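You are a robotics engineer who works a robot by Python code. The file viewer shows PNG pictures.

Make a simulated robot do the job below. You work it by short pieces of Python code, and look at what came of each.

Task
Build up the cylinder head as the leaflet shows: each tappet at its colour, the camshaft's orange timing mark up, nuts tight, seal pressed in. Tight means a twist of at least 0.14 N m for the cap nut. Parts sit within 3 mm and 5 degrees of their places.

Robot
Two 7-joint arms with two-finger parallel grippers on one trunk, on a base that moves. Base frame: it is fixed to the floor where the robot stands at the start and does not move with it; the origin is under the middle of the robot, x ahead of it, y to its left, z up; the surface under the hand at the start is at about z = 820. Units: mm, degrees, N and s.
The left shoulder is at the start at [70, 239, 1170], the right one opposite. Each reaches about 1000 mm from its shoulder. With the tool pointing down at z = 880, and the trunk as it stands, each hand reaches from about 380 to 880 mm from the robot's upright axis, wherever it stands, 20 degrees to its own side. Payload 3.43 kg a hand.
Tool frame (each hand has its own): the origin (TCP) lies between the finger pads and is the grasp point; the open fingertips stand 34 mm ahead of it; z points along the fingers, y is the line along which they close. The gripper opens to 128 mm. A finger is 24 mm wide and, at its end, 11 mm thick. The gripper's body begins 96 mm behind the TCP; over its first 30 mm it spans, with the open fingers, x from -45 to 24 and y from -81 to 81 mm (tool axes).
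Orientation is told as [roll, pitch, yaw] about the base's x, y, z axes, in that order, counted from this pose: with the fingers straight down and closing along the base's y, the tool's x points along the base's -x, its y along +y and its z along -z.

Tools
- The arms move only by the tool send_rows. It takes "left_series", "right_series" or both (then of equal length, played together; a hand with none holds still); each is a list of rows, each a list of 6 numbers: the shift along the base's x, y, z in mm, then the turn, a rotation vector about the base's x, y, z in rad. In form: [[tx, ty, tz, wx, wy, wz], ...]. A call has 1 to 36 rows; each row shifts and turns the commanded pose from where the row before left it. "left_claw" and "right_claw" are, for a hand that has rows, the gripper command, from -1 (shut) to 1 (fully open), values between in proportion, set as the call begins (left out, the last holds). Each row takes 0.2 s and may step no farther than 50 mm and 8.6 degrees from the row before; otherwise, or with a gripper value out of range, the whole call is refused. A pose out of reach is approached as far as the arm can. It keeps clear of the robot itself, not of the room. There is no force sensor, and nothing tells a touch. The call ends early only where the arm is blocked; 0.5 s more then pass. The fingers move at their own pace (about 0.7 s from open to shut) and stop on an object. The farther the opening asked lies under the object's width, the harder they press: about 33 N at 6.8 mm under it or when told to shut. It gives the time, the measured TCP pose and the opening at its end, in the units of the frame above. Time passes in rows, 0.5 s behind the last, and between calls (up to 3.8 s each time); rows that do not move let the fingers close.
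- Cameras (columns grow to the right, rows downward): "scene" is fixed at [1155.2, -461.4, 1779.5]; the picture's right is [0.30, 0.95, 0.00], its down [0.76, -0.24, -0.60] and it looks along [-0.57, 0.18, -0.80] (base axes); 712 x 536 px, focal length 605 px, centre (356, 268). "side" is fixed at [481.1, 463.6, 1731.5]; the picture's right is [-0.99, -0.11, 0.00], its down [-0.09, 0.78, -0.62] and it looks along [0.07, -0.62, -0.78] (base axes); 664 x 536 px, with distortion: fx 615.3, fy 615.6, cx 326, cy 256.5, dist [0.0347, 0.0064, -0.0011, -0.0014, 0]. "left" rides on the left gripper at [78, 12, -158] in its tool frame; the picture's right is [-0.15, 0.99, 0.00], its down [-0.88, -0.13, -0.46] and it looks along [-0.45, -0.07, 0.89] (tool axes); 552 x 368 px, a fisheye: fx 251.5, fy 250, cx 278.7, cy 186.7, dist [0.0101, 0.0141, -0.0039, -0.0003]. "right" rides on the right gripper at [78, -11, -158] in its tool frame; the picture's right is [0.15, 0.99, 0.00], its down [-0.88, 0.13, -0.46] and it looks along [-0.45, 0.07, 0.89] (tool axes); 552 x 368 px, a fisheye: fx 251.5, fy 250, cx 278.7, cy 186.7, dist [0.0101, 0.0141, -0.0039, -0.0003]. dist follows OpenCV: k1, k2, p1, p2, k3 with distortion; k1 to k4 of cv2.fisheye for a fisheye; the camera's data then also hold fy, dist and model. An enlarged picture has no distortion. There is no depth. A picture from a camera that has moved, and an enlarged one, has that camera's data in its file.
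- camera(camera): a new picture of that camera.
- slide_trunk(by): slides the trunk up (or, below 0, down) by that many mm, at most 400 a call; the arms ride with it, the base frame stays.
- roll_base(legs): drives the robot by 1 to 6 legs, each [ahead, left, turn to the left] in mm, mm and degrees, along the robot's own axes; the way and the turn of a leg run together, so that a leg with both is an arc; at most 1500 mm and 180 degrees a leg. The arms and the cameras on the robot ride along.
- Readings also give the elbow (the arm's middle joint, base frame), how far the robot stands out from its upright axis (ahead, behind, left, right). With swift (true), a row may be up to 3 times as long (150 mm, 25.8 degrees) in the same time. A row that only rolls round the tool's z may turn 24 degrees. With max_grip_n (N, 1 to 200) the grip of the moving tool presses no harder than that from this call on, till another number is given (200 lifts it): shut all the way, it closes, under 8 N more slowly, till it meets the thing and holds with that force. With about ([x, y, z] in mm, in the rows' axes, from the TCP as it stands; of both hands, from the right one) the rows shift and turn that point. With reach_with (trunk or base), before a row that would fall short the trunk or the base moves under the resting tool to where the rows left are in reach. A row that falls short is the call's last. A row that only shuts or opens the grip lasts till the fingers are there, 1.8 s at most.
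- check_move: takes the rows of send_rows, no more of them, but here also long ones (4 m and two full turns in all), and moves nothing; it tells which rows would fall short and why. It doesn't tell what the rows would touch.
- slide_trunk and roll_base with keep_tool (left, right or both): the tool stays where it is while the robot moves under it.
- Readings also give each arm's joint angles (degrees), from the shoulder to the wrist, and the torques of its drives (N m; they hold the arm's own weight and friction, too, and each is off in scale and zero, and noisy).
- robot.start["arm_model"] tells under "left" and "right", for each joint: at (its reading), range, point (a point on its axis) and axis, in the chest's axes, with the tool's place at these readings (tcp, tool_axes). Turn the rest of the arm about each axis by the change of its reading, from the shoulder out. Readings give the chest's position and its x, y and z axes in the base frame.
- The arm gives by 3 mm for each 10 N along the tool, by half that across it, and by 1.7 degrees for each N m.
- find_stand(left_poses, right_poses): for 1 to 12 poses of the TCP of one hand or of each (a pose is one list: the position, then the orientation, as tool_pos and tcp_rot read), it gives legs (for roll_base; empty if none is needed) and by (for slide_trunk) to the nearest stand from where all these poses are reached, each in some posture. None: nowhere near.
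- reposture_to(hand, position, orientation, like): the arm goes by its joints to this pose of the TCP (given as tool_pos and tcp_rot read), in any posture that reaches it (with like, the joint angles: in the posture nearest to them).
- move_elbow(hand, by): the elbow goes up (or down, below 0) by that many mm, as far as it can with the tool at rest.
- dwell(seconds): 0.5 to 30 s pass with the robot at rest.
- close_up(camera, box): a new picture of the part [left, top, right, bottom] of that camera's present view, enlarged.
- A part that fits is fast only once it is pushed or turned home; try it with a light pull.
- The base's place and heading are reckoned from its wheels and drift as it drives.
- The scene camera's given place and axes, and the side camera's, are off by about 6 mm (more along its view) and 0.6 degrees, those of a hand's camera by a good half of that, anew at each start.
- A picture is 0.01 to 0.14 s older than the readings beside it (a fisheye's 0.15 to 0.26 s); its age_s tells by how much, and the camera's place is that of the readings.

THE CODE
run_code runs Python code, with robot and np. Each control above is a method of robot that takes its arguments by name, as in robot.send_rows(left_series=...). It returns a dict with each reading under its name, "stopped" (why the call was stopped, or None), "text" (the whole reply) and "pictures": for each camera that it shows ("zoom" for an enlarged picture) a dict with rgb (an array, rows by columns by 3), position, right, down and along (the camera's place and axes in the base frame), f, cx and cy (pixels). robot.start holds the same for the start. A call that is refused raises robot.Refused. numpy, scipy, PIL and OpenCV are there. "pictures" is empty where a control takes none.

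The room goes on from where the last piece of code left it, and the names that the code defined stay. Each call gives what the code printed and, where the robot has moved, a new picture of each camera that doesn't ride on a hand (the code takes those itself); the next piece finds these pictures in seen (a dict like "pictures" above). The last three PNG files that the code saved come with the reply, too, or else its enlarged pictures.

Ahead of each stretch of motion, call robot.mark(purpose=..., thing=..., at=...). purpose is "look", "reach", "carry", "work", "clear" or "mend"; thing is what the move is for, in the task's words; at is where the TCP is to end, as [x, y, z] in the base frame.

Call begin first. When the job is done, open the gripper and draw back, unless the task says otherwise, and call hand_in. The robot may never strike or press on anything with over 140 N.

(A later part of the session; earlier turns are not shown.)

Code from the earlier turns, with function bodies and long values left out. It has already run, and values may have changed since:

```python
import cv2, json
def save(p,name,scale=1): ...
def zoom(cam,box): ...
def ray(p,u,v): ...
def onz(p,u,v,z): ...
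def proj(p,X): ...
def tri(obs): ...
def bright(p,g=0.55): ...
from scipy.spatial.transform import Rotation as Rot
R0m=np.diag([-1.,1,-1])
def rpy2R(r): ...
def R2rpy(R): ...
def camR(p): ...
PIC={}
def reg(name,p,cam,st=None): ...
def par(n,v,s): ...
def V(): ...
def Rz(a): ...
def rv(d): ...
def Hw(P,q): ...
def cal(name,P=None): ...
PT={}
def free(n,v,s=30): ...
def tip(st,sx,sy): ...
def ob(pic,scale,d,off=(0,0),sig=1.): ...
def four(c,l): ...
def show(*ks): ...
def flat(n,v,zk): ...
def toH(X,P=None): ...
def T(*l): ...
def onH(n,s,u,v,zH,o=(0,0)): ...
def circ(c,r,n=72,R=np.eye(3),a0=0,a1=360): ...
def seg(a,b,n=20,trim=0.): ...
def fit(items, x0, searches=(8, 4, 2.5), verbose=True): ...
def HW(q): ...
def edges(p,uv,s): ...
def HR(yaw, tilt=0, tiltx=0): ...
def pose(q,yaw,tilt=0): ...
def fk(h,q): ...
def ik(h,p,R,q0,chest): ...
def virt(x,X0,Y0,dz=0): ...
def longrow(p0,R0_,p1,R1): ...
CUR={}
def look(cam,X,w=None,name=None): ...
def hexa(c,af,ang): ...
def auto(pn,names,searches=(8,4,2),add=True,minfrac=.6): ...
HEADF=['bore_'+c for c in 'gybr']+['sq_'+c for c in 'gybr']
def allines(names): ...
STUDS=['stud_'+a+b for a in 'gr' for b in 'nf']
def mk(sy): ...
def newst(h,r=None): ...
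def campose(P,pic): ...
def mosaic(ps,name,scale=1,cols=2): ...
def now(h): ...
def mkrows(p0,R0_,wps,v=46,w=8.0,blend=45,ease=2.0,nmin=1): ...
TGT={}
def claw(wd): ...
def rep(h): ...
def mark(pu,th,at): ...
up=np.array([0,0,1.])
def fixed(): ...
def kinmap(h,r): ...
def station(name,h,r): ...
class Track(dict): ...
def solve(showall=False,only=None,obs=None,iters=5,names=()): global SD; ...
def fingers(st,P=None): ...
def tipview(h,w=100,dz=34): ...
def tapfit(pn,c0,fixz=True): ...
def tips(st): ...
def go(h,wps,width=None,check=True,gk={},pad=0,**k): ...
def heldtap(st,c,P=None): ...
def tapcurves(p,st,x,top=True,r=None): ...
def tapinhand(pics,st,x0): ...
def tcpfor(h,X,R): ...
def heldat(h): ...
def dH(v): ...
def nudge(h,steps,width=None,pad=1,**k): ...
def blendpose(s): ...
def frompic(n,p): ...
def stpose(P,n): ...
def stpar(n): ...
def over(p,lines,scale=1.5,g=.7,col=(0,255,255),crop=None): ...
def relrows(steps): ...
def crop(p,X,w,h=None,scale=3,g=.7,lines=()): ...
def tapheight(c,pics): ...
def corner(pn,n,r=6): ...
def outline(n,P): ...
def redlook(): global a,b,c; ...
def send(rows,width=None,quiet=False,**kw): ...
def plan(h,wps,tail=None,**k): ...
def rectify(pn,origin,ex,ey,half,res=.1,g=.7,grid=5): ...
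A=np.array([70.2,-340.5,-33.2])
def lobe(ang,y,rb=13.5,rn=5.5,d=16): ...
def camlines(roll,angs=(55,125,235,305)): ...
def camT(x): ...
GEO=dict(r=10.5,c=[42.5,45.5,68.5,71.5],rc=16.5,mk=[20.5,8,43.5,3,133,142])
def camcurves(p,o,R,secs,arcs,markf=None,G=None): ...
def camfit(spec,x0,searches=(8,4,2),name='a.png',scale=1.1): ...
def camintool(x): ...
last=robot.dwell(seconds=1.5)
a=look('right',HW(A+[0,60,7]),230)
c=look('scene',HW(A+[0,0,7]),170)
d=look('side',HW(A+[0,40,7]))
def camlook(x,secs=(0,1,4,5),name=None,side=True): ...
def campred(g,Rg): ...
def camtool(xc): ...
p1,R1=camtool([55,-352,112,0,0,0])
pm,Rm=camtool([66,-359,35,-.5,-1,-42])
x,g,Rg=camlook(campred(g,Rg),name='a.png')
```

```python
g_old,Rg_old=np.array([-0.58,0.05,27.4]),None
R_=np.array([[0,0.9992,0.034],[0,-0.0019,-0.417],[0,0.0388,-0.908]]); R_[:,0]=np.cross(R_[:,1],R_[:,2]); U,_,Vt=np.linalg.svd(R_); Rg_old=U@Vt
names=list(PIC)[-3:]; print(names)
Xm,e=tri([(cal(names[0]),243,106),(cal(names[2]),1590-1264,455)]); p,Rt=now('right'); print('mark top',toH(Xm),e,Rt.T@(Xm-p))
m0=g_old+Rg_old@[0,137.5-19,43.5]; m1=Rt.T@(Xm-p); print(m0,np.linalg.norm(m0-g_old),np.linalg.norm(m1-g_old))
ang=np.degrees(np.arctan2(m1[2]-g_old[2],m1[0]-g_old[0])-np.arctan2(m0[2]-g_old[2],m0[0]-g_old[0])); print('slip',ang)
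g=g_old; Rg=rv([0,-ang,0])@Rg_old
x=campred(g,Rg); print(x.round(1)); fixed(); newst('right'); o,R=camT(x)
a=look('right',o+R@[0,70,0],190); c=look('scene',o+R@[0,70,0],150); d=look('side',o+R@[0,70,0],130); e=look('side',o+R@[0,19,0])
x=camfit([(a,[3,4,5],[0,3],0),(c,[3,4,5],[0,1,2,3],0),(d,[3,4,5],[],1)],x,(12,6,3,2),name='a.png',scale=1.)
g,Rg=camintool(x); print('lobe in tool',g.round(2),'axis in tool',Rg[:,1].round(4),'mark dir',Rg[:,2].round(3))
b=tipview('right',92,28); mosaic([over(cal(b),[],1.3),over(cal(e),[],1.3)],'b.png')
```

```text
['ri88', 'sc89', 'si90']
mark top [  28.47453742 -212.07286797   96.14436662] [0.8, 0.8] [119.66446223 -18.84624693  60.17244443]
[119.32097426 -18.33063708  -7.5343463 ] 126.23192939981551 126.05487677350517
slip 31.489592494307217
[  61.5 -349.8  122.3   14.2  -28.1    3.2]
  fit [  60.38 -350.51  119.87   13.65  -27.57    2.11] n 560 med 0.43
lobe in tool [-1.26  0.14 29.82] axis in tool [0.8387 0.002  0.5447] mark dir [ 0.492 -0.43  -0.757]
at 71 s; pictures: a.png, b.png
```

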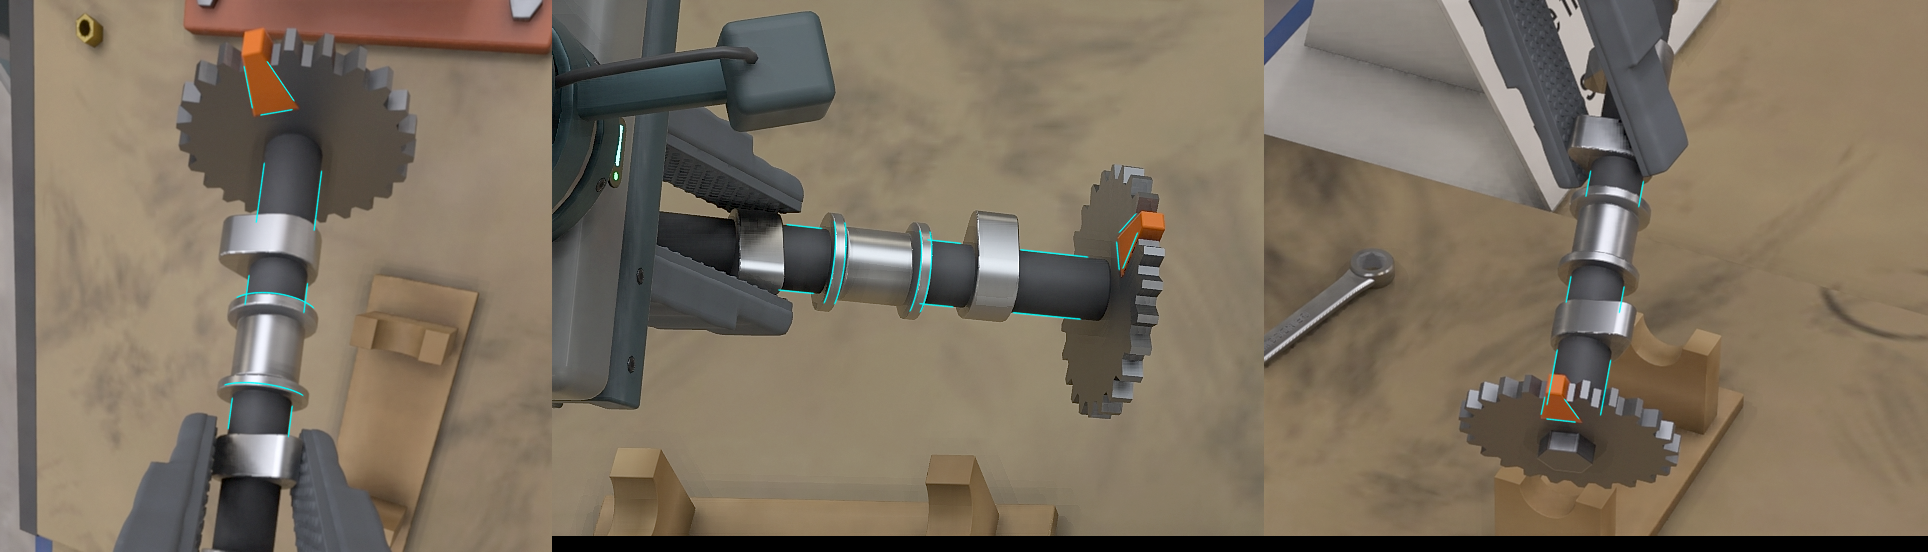

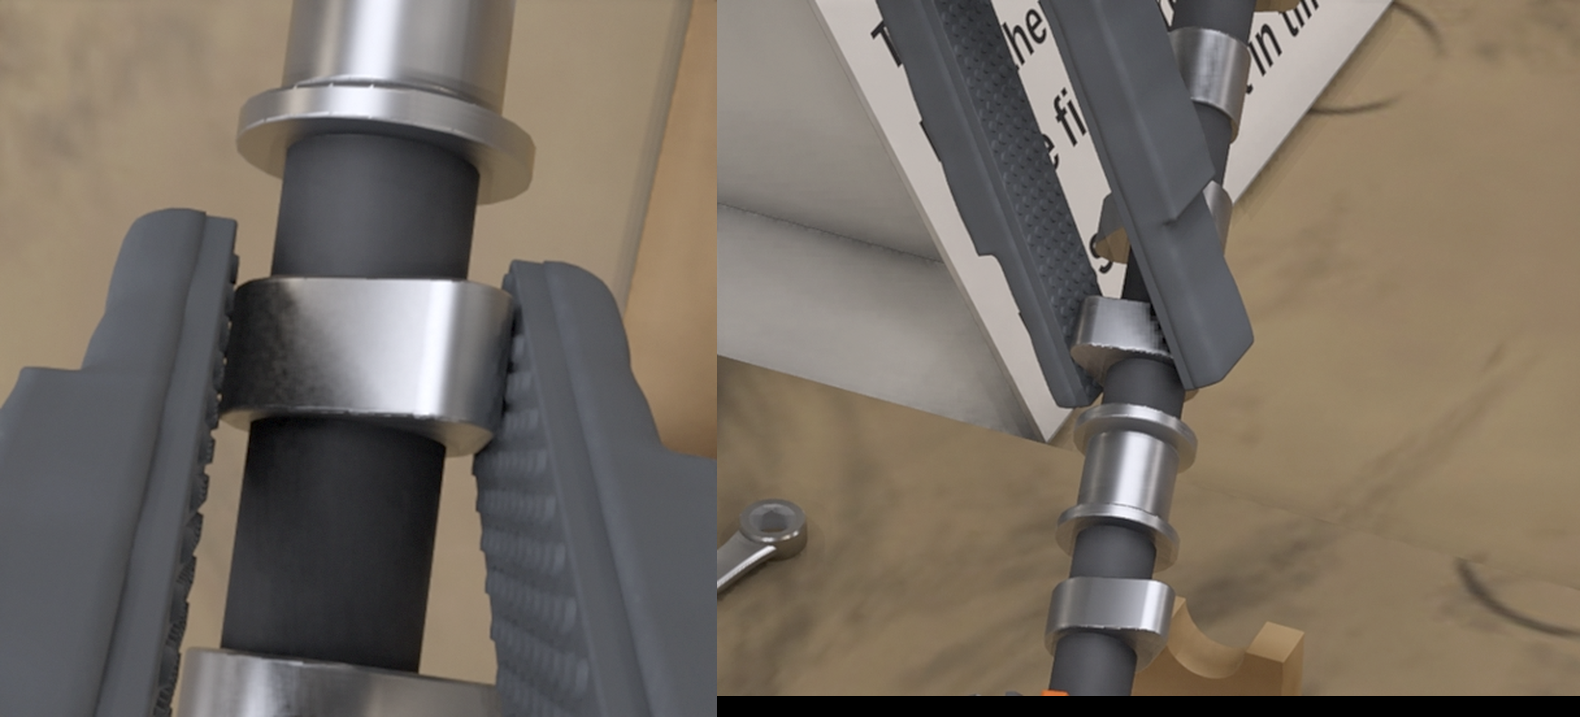

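```python
x_air=x.copy(); o,Rc=camT(x)
SL=Rz(180)@R0m   # left tool axes in the shaft's frame
RL=Rc@SL; spr=o+Rc@[0,137.5,0]; m=Rc[:,2]
pl=toH(now('left')[0]); print(toH(spr),R2rpy(Rz(-V()['H'][3])@RL))
wps=[(HW([pl[0]+5,pl[1]-15,150]),HR(135),60),(HW([-5,40,215]),HR(170,0,10),90),(spr+m*160,RL,45),(spr+m*97,RL)]
rows=plan('left',wps,v=33,w=6,ease=4,tail=(4,2,1)); print(len(rows),robot.check_move(left_series=rows)['text'])
mark('mend','camshaft',spr+m*54)
go('left',wps,width=36,v=33,w=6,ease=4,tail=(4,2,1))
fixed(); o,R=camT(x)
a=look('right',o+R@[0,70,0],190); c=look('scene',o+R@[0,70,0],150); d=look('side',o+R@[0,70,0],130); e=look('left',o+R@[0,125,10],170)
x=camfit([(a,[3,4,5],[0,3],0),(c,[3,4,5],[0,1,2,3],0)],x,(12,6,3,2),name=None,scale=1.)
g,Rg=camintool(x); print('lobe in tool',g.round(2),'axis in tool',Rg[:,1].round(4),'mark dir',Rg[:,2].round(3))
def camall(x):
    o,R=camT(x); m_=GEO['mk']; L=[l for l in camlines(0)[:-1]]
    for y in m_[4:]: L.append(np.array([[m_[1],y,m_[0]],[m_[3],y,m_[2]],[-m_[3],y,m_[2]],[-m_[1],y,m_[0]],[m_[1],y,m_[0]]]))
    return [o+l@R.T for l in L]
L=camall(x)+fingers(CUR['left']); print(a,c,d,e)
print(mosaic([over(cal(k),L,1.3) for k in(a,c,e,d)],'a.png'))
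```

```text
[  31.61637179 -232.0685573    56.22937116] [  27.5865541    -1.87046657 -167.32695891]
30 every row is in reach
t 78.2 L79 H [  22.1  -184.1   141.84]  err [-2.4   3.52 -0.32] rot [ 0.46  0.17 -0.06] w 35.6 read-pic [-1.9  0.2 -0.1] 
   q [103.4, 1.0, -94.4, 83.1, -76.5, 60.2, 94.3] tq [26.17, 3.02, 10.12, -2.16, 0.09, -0.32, 0.19] chest z 1168.6
   meas-cmd [-1.1  2.6 -0.7] [ 0.43  0.42 -0.07]
  fit [  55.19 -353.16  112.68   12.87  -26.64    5.74] n 397 med 0.51
lobe in tool [-4.35  0.19 36.92] axis in tool [0.8515 0.0077 0.5244] mark dir [ 0.49  -0.37  -0.789]
ri96 sc97 si98 le99
[(0, 0), (717, 0), (0, 717), (717, 717)]
at 78 s; pictures: scene, side, a.png
```

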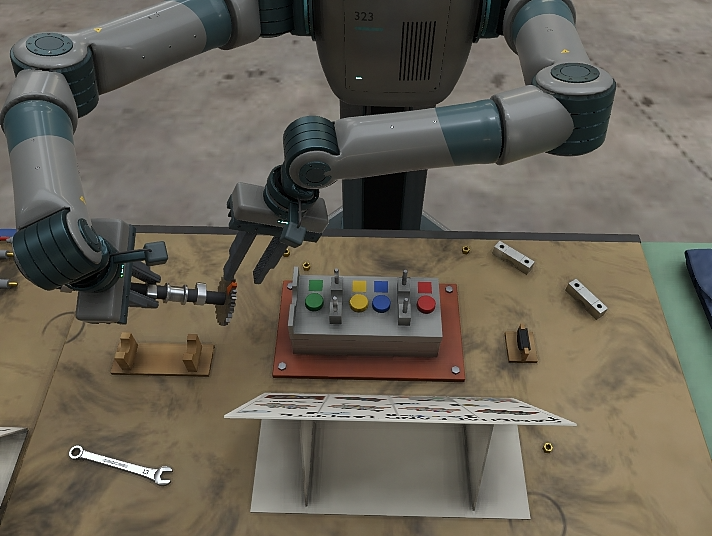

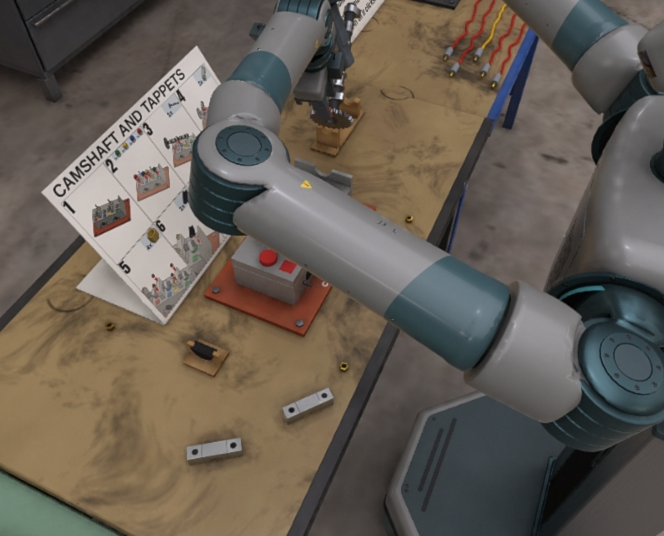

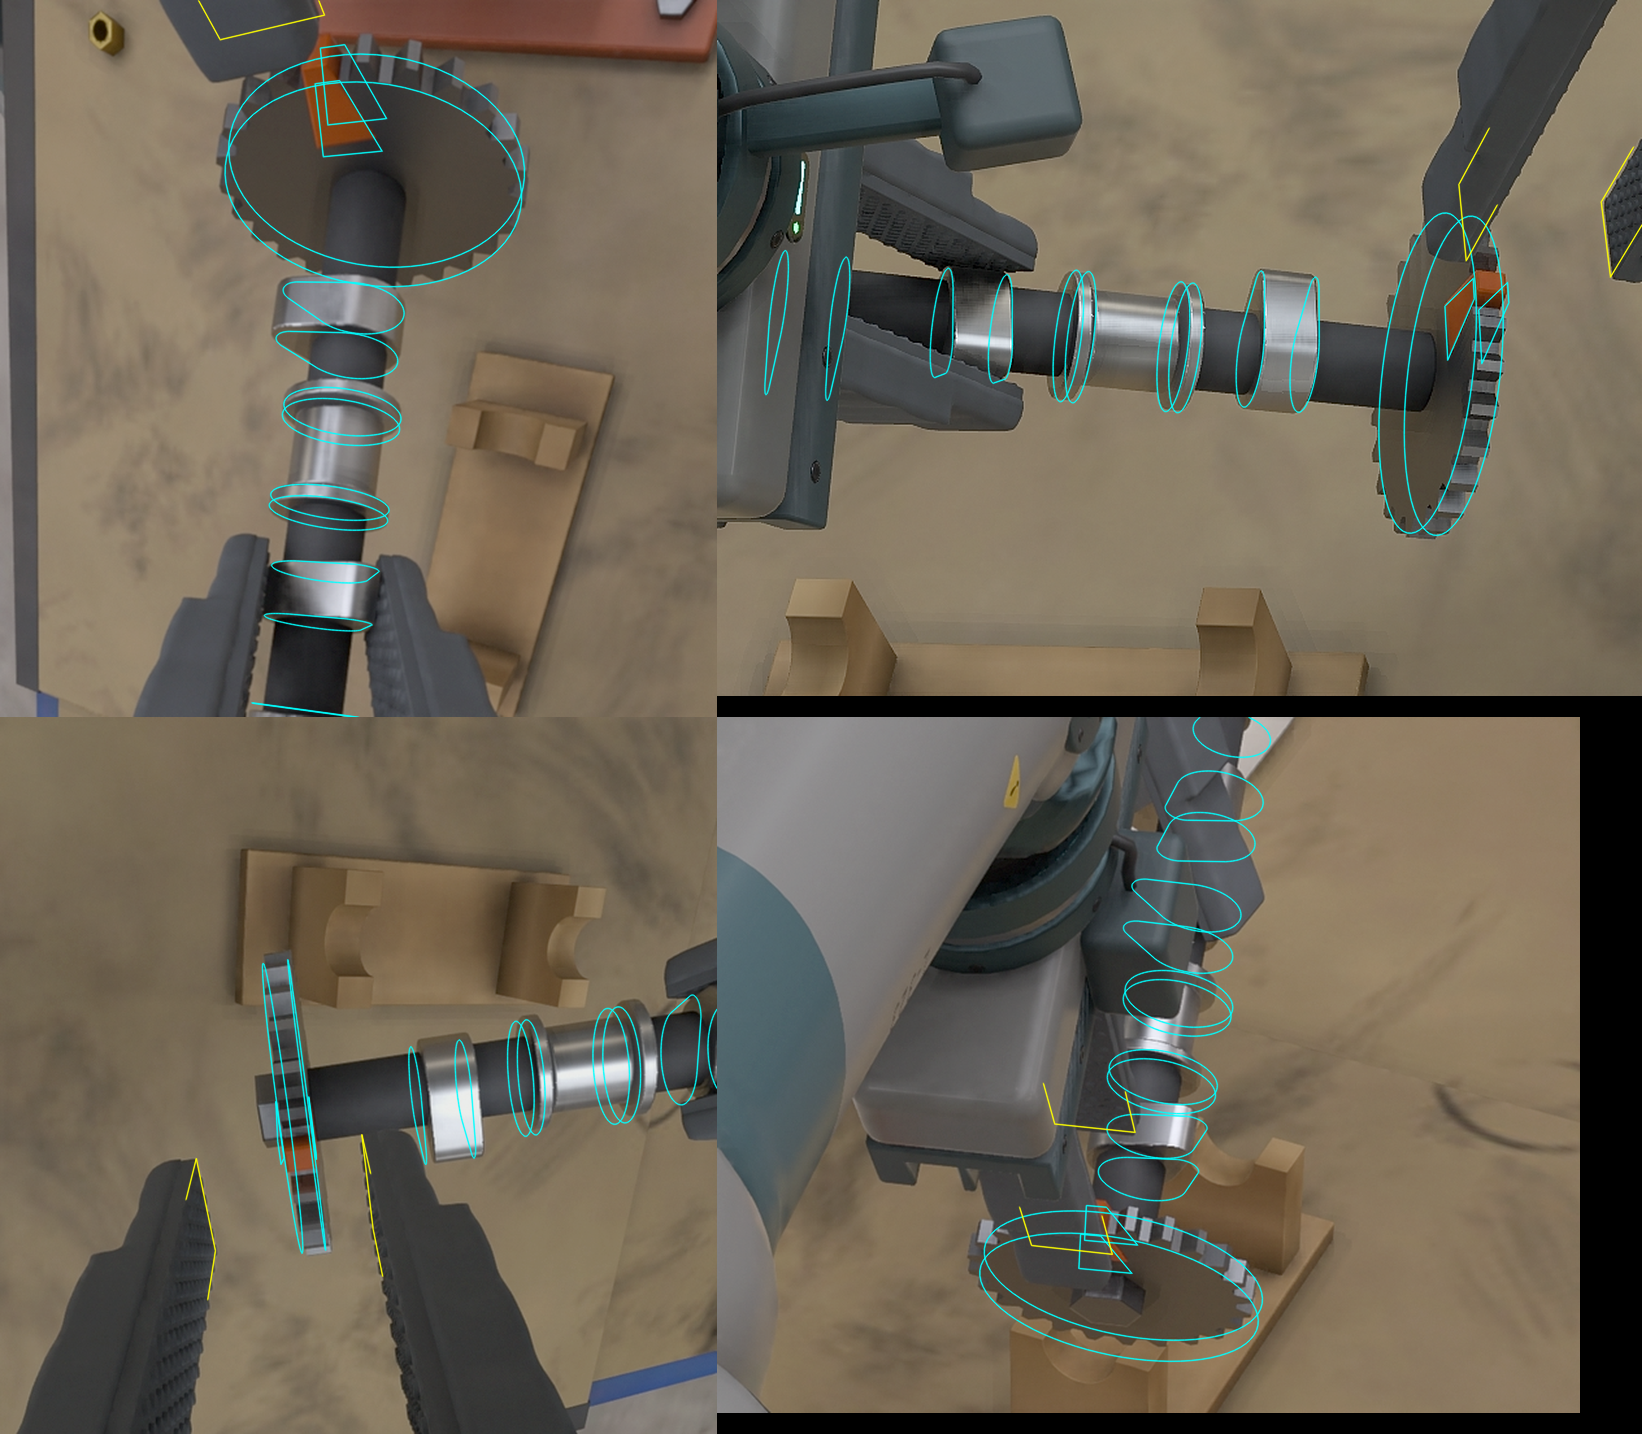

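```python
tips('L79'); ob('sc97',1.3,{'tip_L79_1_-1':(1610,277),'tip_L79_-1_-1':(1602,203)},off=(717,0)) if False else None
P=V(); print([(k,(proj(cal('sc97'),PT[k](P))[0]*1.3+[717,0]).round(0)) for k in PT if k.startswith('tip_L79')])
x=camfit([('ri96',[3,4,5],[0,3],0),('sc97',[3,4,5],[0,1,2,3],0),('le99',[4,5],[1,3])],x_air,(5,3,2),name=None)
g,Rg=camintool(x); print(x_air.round(2)); print('lobe in tool',g.round(2),'axis in tool',Rg[:,1].round(4),'mark dir',Rg[:,2].round(3))
o,Rc=camT(x); p,R=now('left'); print('sprocket centre in left tool',(R.T@(o+Rc@[0,137.5,0]-p)).round(2),Rot.from_matrix(R.T@Rc@SL).as_rotvec(degrees=True).round(2))
L=camall(x)+fingers(CUR['left'])
print(mosaic([over(cal(k),L,1.1) for k in('ri96','sc97','le99')],'a.png',cols=3))
```

```text
[('tip_L79_1_1', array([1466.,  261.])), ('tip_L79_1_-1', array([1610.,  277.])), ('tip_L79_-1_1', array([1459.,  185.])), ('tip_L79_-1_-1', array([1601.,  202.]))]
  fit [  58.93 -351.29  117.83   13.66  -26.49    1.86] n 509 med 0.66
[  60.38 -350.51  119.87   13.65  -27.57    2.11]
lobe in tool [-2.27  1.22 30.82] axis in tool [ 0.8496 -0.0044  0.5274] mark dir [ 0.472 -0.438 -0.765]
sprocket centre in left tool [5.000e-02 3.960e+00 9.795e+01] [ 0.59  0.33 -0.05]
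[(0, 0), (607, 0), (1390, 0)]
at 78 s; pictures: a.png
```

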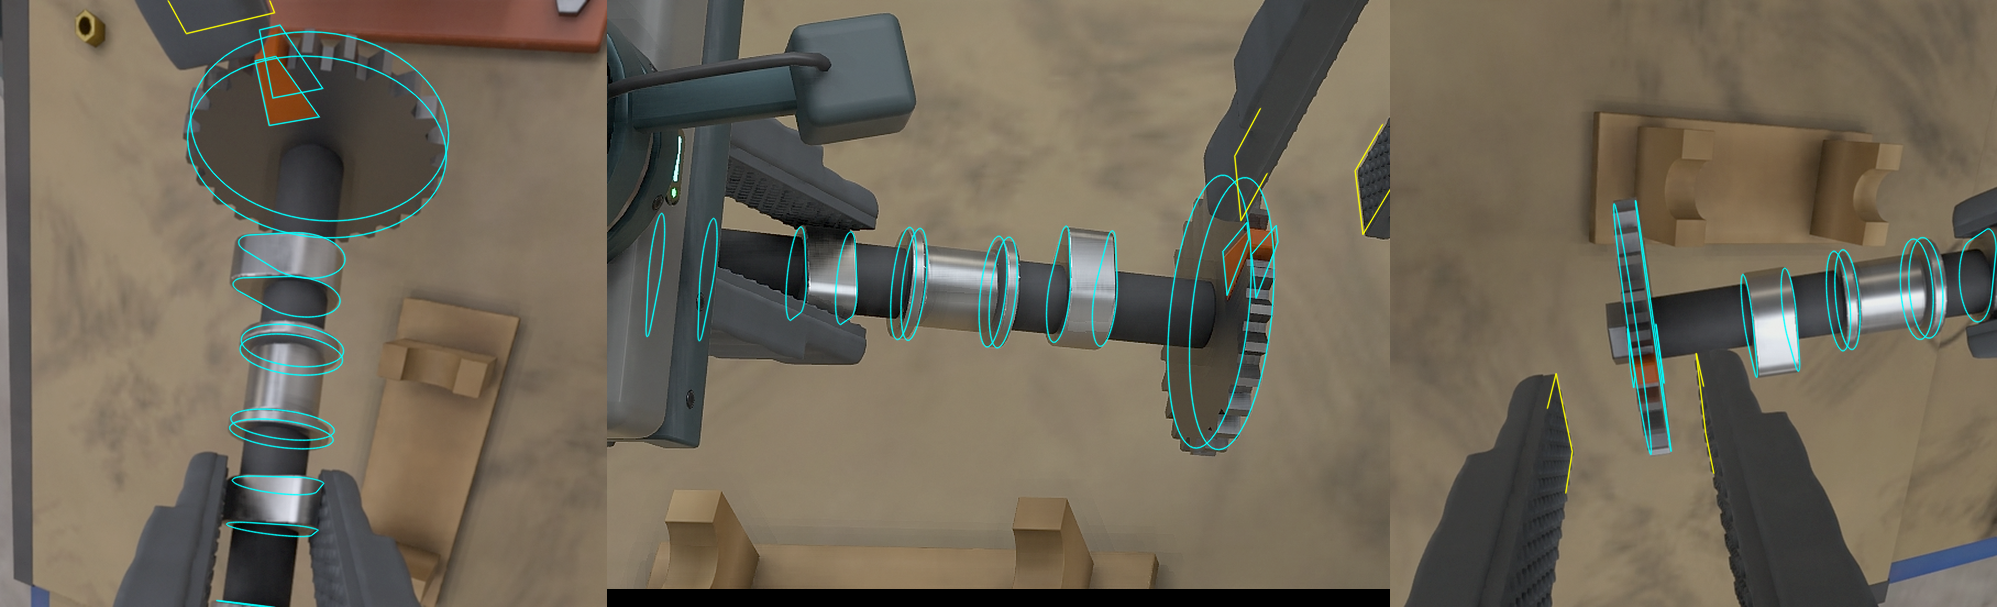

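```python
def orange(pn):
    p=PIC[pn]['p']; im=np.asarray(p['rgb'],float); r_,g_,b_=im[...,0],im[...,1],im[...,2]
    m=((r_>2.0*g_)&(g_>1.9*b_)&(r_>70)).astype(np.uint8); n,lab,st,cen=cv2.connectedComponentsWithStats(m); k=1+st[1:,4].argmax()
    return np.degrees([(cen[k][0]+.5-p['cx'])/p['f'],(cen[k][1]+.5-p['cy'])/p['f']]).round(2),st[k,4]
print([(k,orange(k)) for k in('ri91','ri96')])
def markmoved(ref='ri91'):
    p,R=now('right'); a=look('right',p+R@(g+Rg@[0,51,0]),190); d=orange(a)[0]-orange(ref)[0]; print('mark moved in the right camera, deg',d.round(2)); return a
p,R=now('left'); sp=R.T@(o+Rc@[0,137.5,0]-p)
tgt=p+R@[sp[0],sp[1]-.5,sp[2]-55]
go('left',[(tgt-R[:,2]*22,R,10),(tgt,R)],v=8,ease=1.5,tail=(3,2,1))
fixed(); a=markmoved(); c=look('scene',o+Rc@[0,110,0],130); e=look('left',o+Rc@[0,130,20],130)
L=camall(x)+fingers(CUR['left']); print(a,c,e)
print(mosaic([over(cal(k),L,1.1) for k in(a,c,e)],'a.png',cols=3))
```

```text
[('ri91', (array([  0.49, -41.45]), np.int32(2675))), ('ri96', (array([  0.55, -41.02]), np.int32(2320)))]
t 80.2 L81 H [  24.65 -205.2   103.66]  err [-1.24  1.26 -1.53] rot [ 0.04  0.01 -0.02] w 35.6 read-pic [-1.8  2.  -0.7] 
   q [100.6, -2.0, -96.2, 80.4, -78.7, 58.0, 94.3] tq [25.76, 2.29, 9.68, -3.19, 0.05, -0.27, 0.07] chest z 1168.6
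   meas-cmd [-2.4  3.8 -2.2] [ 0.47  0.43 -0.09]
mark moved in the right camera, deg [-0.13 -4.11]
ri100 sc101 le102
[(0, 0), (607, 0), (1390, 0)]
at 80 s; pictures: scene, side, a.png
```

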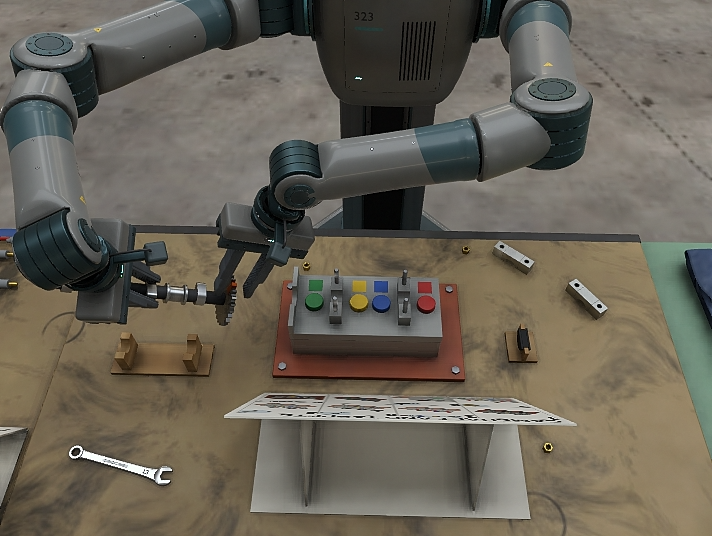

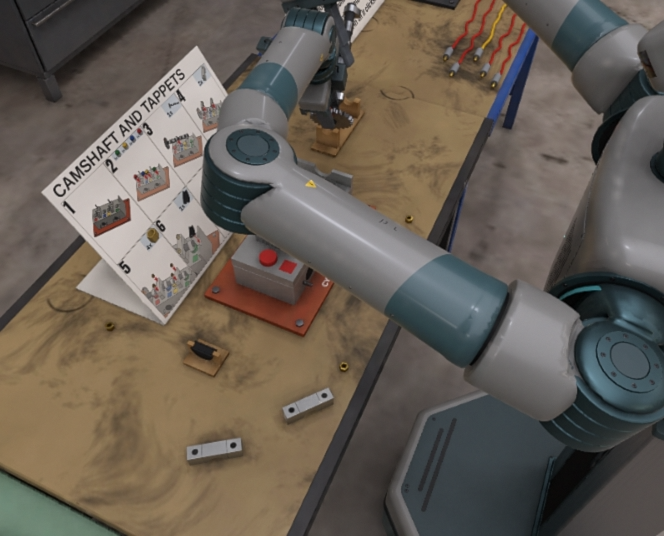

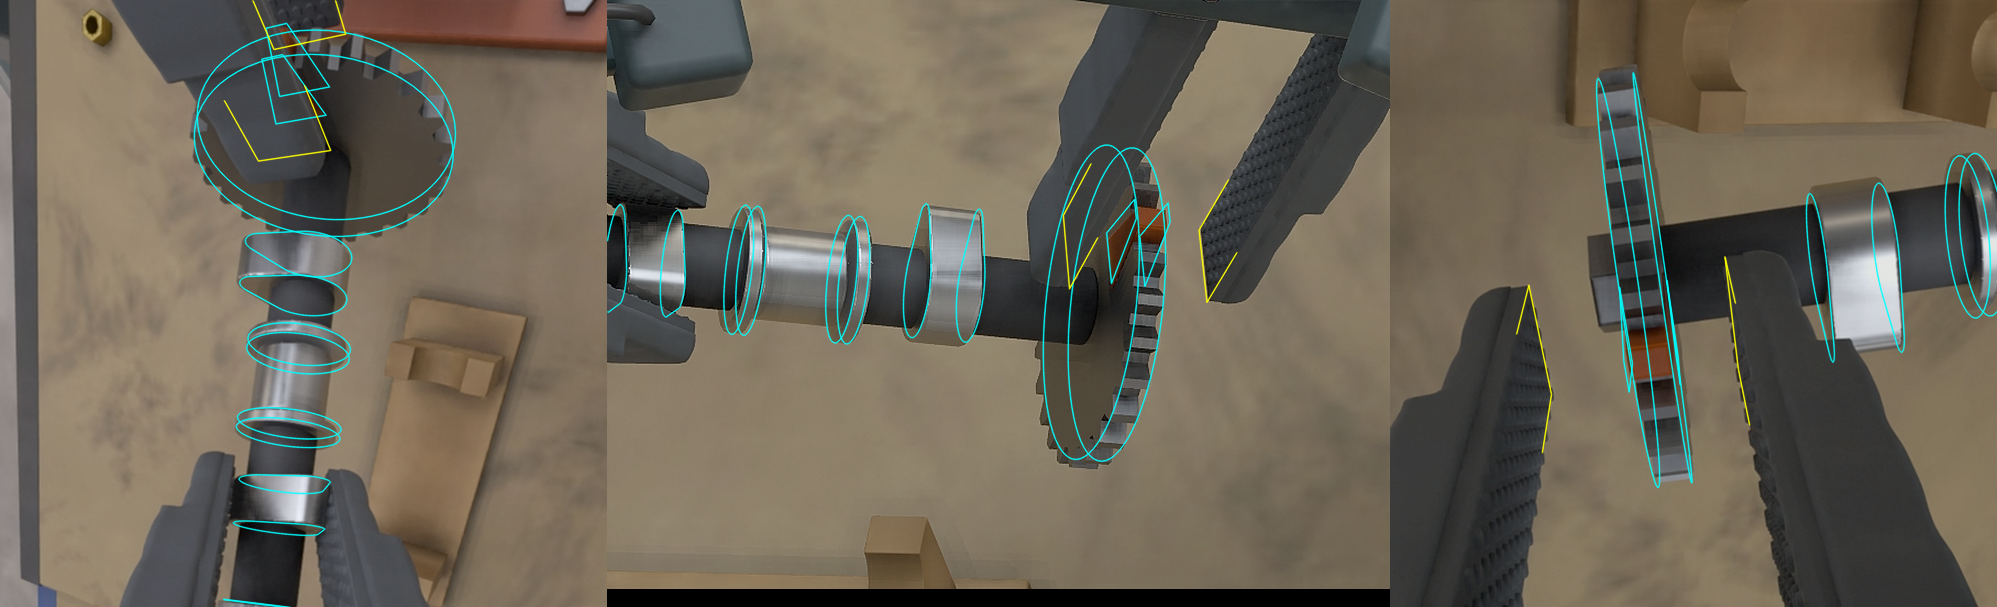

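```python
p,R=now('left'); sp=R.T@(o+Rc@[0,137.5,0]-p); print(sp.round(2))
pc=cal('le102'); oo,dd=ray(pc,(1654-1390)/1.1,355/1.1); oo=R.T@(oo-p); dd=R.T@dd; q=oo+dd*((sp[2]-43.5)-oo[2])/dd[2]; print('mark top in left tool',q.round(2))
dy=q[1]
if abs(dy)>.8:
    v=Rz(-V()['H'][3])@(R[:,1]*dy); nudge('left',[tuple(v*.6),tuple(v*.4)],pad=0)
print('before',last['right_joint torques'])
send({'left':[[0.]*6]},{'left':0}); print('after',last['right_joint torques'],last['right_width'])
fixed(); c=look('scene',o+Rc@[0,80,0],150); e=look('left',o+Rc@[0,110,20],170); p_,R_=now('right'); a=look('right',p_+R_@(g+Rg@[0,51,0]),190)
L=camall(x); print(a,c,e)
print(mosaic([over(cal(k),L,1.1) for k in(a,c,e)],'a.png',cols=3))
```

```text
[ 0.89  2.59 54.29]
mark top in left tool [ 3.94  3.79 10.79]
t 80.9 L83 H [  25.04 -209.16  106.07]  err [-0.4  -0.69  0.68] rot [-0.04  0.1  -0.04] w 35.6 read-pic [-0.6  0.8 -0.9] 
   q [100.6, -2.5, -96.0, 79.5, -78.5, 58.3, 94.0] tq [25.98, 2.36, 10.06, -2.53, 0.19, -0.21, 0.0] chest z 1168.6
   meas-cmd [-2.8  3.1 -1.5] [ 0.44  0.53 -0.14]
before [34.21, -3.69, 11.25, -2.5, 1.15, 1.38, -0.11]
t 81.5 L85 H [  26.5 -207.5  106.5]  err [1.06 0.98 1.11] rot [-0.39  0.12 -0.01] w 6.9 read-pic [-0.7  0.9  0.5] 
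   q [100.4, -2.2, -95.9, 79.8, -78.5, 58.0, 93.9] tq [25.98, 1.87, 11.43, -2.2, -0.02, -0.82, 0.01] chest z 1168.6
   meas-cmd [-1.3  4.8 -1.1] [ 0.08  0.55 -0.11]
after [33.39, -4.72, 11.66, -1.26, 1.29, 1.34, -0.19] 27.8
ri105 sc103 le104
[(0, 0), (607, 0), (1390, 0)]
at 81 s; pictures: scene, side, a.png
```

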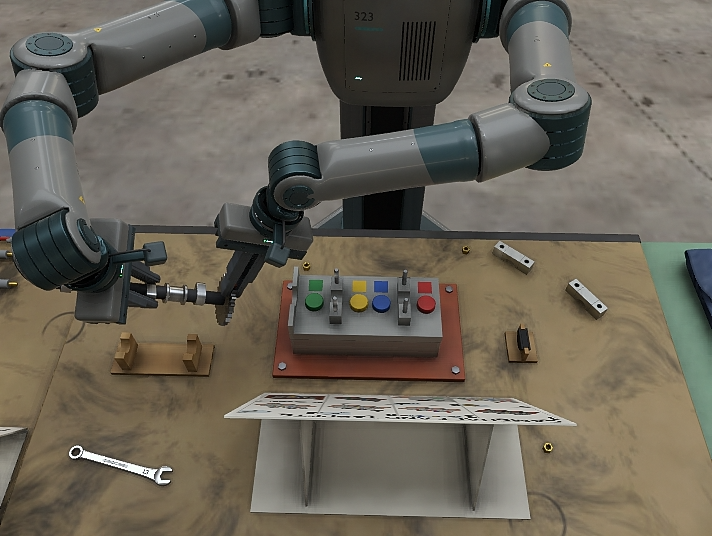

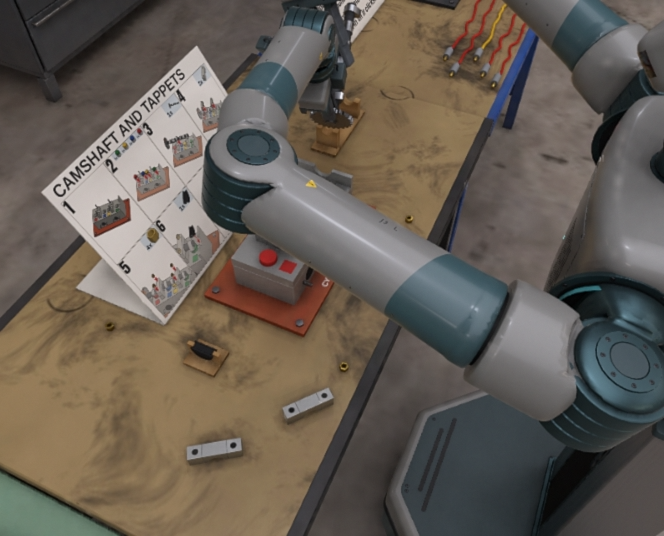

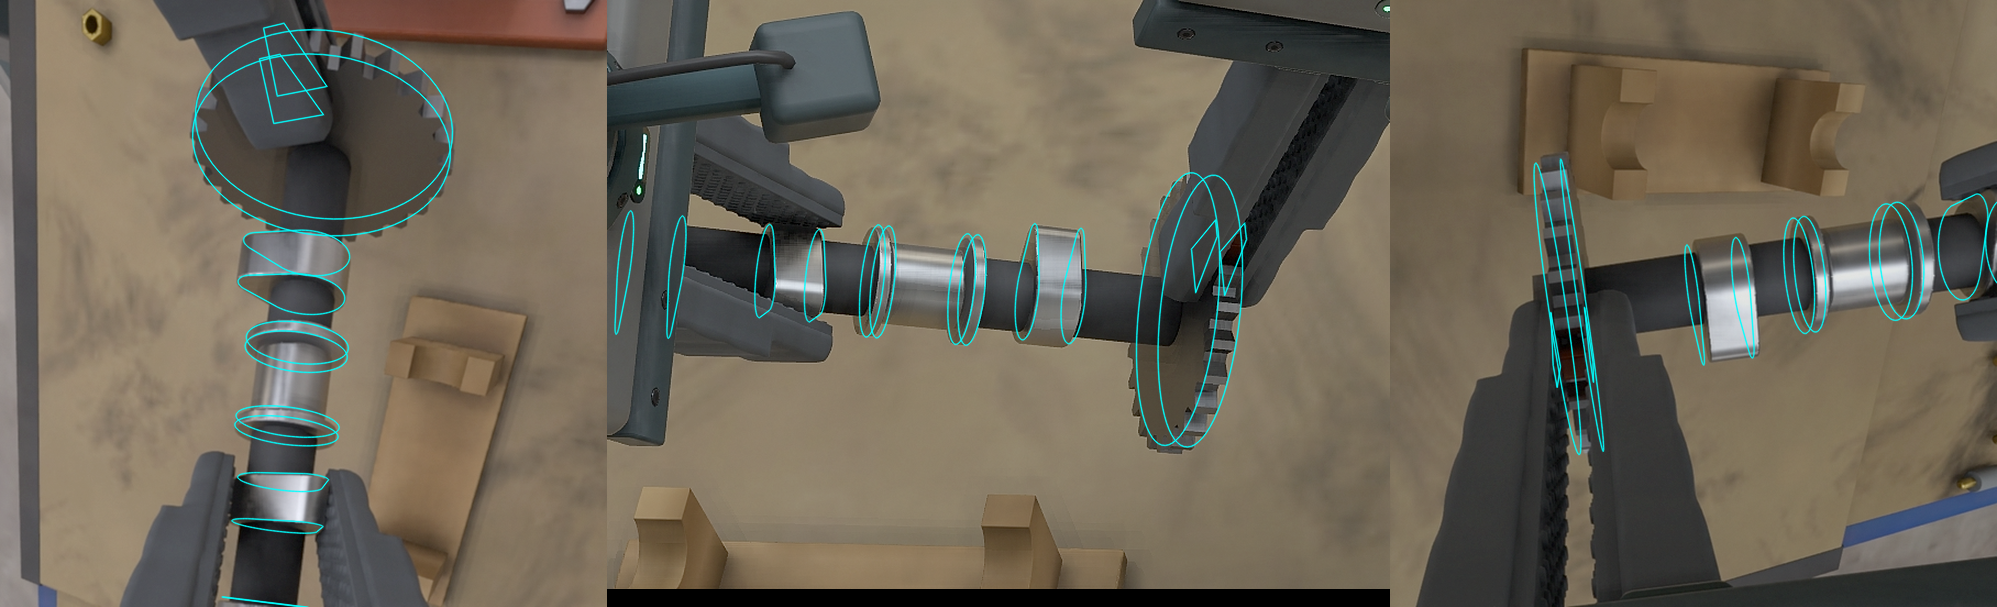

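```python
g=np.array([-1.26,0.14,29.82]); Rg=np.array([[0,.8387,.492],[0,.002,-.43],[0,.5447,-.757]]); Rg[:,0]=np.cross(Rg[:,1],Rg[:,2]); U,_,Vt=np.linalg.svd(Rg); Rg=U@Vt
x=campred(g,Rg); print(x.round(2))
def both(x,xs,tail=(),**k):
    o,R=camT(x); wps=[(*camT(np.array(w[:6],float)),*w[6:]) for w in xs]
    if tail: wps[-1]=(wps[-1][0]+up*sum(tail),*wps[-1][1:])
    rows=np.array(mkrows(o,R,wps,**k)+[[0,0,-d,0,0,0] for d in tail]); out={}
    for h in('left','right'):
        p,Rt=now(h); off=p-o; oo=o.copy(); Rr=np.eye(3); L=[]; prev=p
        for r_ in rows:
            oo=oo+r_[:3]; Rr=rv(np.degrees(r_[3:]))@Rr; q=oo+Rr@off; L.append([*map(float,q-prev),*map(float,r_[3:])]); prev=q
        out[h]=L; TGT[h]=(prev,Rr@Rt)
    return out
rows=both(x,[(45,-315,126,4,-8,.6,35),(8,-170,126,0,0,0,70),(0,0,126,0,0,0,38),(0,0,47,0,0,0)],tail=(5,3,1.5),v=25,w=3.2,ease=3)
print(len(rows['left']),[np.linalg.norm(np.array(rows[h])[:,:3],axis=1).max().round(1) for h in rows])
print(robot.check_move(left_series=rows['left'],right_series=rows['right'])['text'])
ch=(np.array(last['chest position']),np.array(last['chest axes']).T)
for h in rows:
    q=np.array(last[h+'_joint angles']); p,R=now(h)
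    for i,r_ in enumerate(rows[h]):
        p=p+r_[:3]; R=rv(np.degrees(r_[3:]))@R
        if i%6==5 or i==len(rows[h])-1: q,e=ik(h,p,R,q,ch); print(h,i,toH(p).round(0),q,e)
```

```text
[  59.35 -350.59  120.16   13.78  -27.64    2.47]
28 [np.float64(24.7), np.float64(24.7)]
every row is in reach
left 5 [  33. -182.  143.] [105.  -7. -95.  68. -71.  75.  81.] 0.0
left 11 [ 19. -88. 174.] [110.  -1. -96.  76. -68.  86.  77.] 0.0
left 17 [  4.  56. 182.] [113.  17. -97.  94. -69.  88.  76.] 0.0
left 23 [ -0. 136. 117.] [ 108.   28. -101.  104.  -75.   84.   74.] 0.0
left 27 [ -0. 136. 103.] [ 107.   28. -102.  105.  -76.   83.   74.] 0.0
right 5 [  60. -316.  145.] [102.  43. -99.  63. -56. 110. -61.] 0.0
right 11 [  34. -222.  149.] [ 99.  46. -95.  77. -46.  96. -49.] 0.0
right 17 [ 15. -77. 149.] [ 98.  38. -94.  87. -44.  81. -36.] 0.0
right 23 [11.  4. 84.] [ 94.  30. -96.  88. -48.  72. -33.] 0.0
right 27 [11.  4. 70.] [ 93.  30. -96.  88. -48.  71. -34.] 0.0
at 81 s; pictures: scene, side
```

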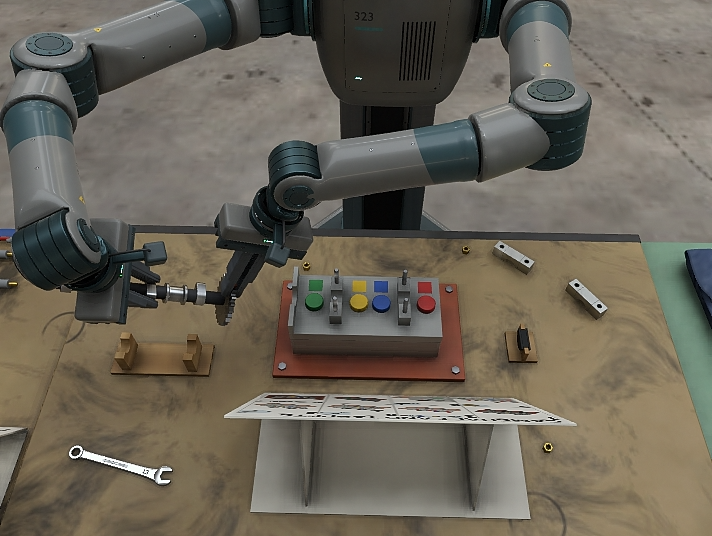

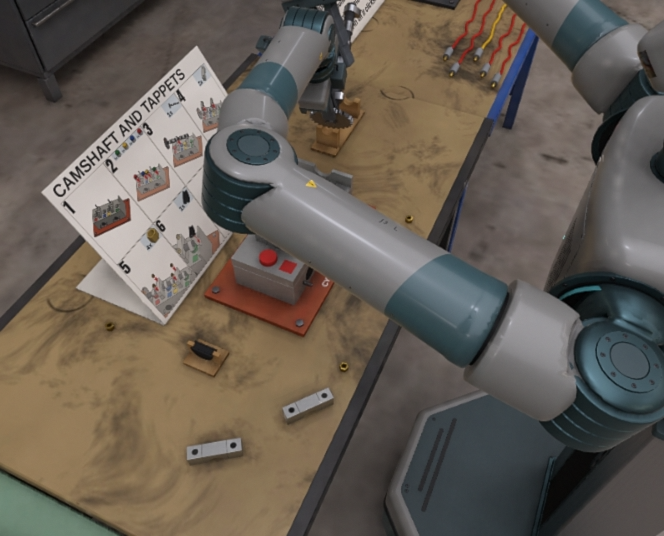

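```python
rows=both(x,[(45,-315,126,4,-8,.6,35),(8,-170,126,0,0,0,70),(0,0,126,0,0,0,38),(0,0,54,0,0,0)],tail=(5,3,1.5,.5),v=22,w=3.,ease=3); print(len(rows['left']))
mark('carry','camshaft',HW([11,4,47]))
send(rows)
fixed(); x=campred(g,Rg); print(x.round(2)); o,Rc=camT(x); p_,R_=now('right')
a=look('right',HW([0,50,30]),190); c=look('scene',HW([0,50,40]),150); e=look('left',HW([0,90,30]),200); d=look('side',HW([0,30,40]),140)
L=camall(x)+allines(HEADF+STUDS); print(a,c,e,d)
print(mosaic([over(cal(k),L,1.3) for k in(a,c,e,d)],'a.png'))
```

```text
31
t 88.0 L87 H [7.0000e-02 1.3672e+02 1.0929e+02]  err [ 0.3   0.34 -0.74] rot [ 0.32 -0.48  0.16] w 6.9 read-pic [-1.2  0.2 -1.7] 
   q [108.6, 27.7, -102.4, 105.4, -75.8, 82.8, 75.1] tq [24.48, -2.16, 11.77, -2.11, 0.73, -1.13, -0.05] chest z 1171.4
t 88.0 R88 H [12.53  4.78 76.47]  err [ 1.58  0.96 -0.78] rot [-0.28  0.44  0.08] w 27.6 read-pic [ 0.3 -0.8 -1.1] 
   q [96.7, 29.8, -102.2, 88.0, -43.7, 68.5, -36.2] tq [32.61, -2.97, 14.55, -0.45, 2.64, -1.6, -0.03] chest z 1171.4
   meas-cmd [-1.2  5.2 -1.9] [0.5  0.02 0.28]
   meas-cmd [ 1.  -0.7 -0.3] [-0.22  0.34  0.32]
[ 1.41  0.83 53.32  0.08 -0.28  0.44]
ri106 sc107 le108 si109
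[(0, 0), (717, 0), (0, 717), (717, 717)]
at 88 s; pictures: scene, side, a.png
```

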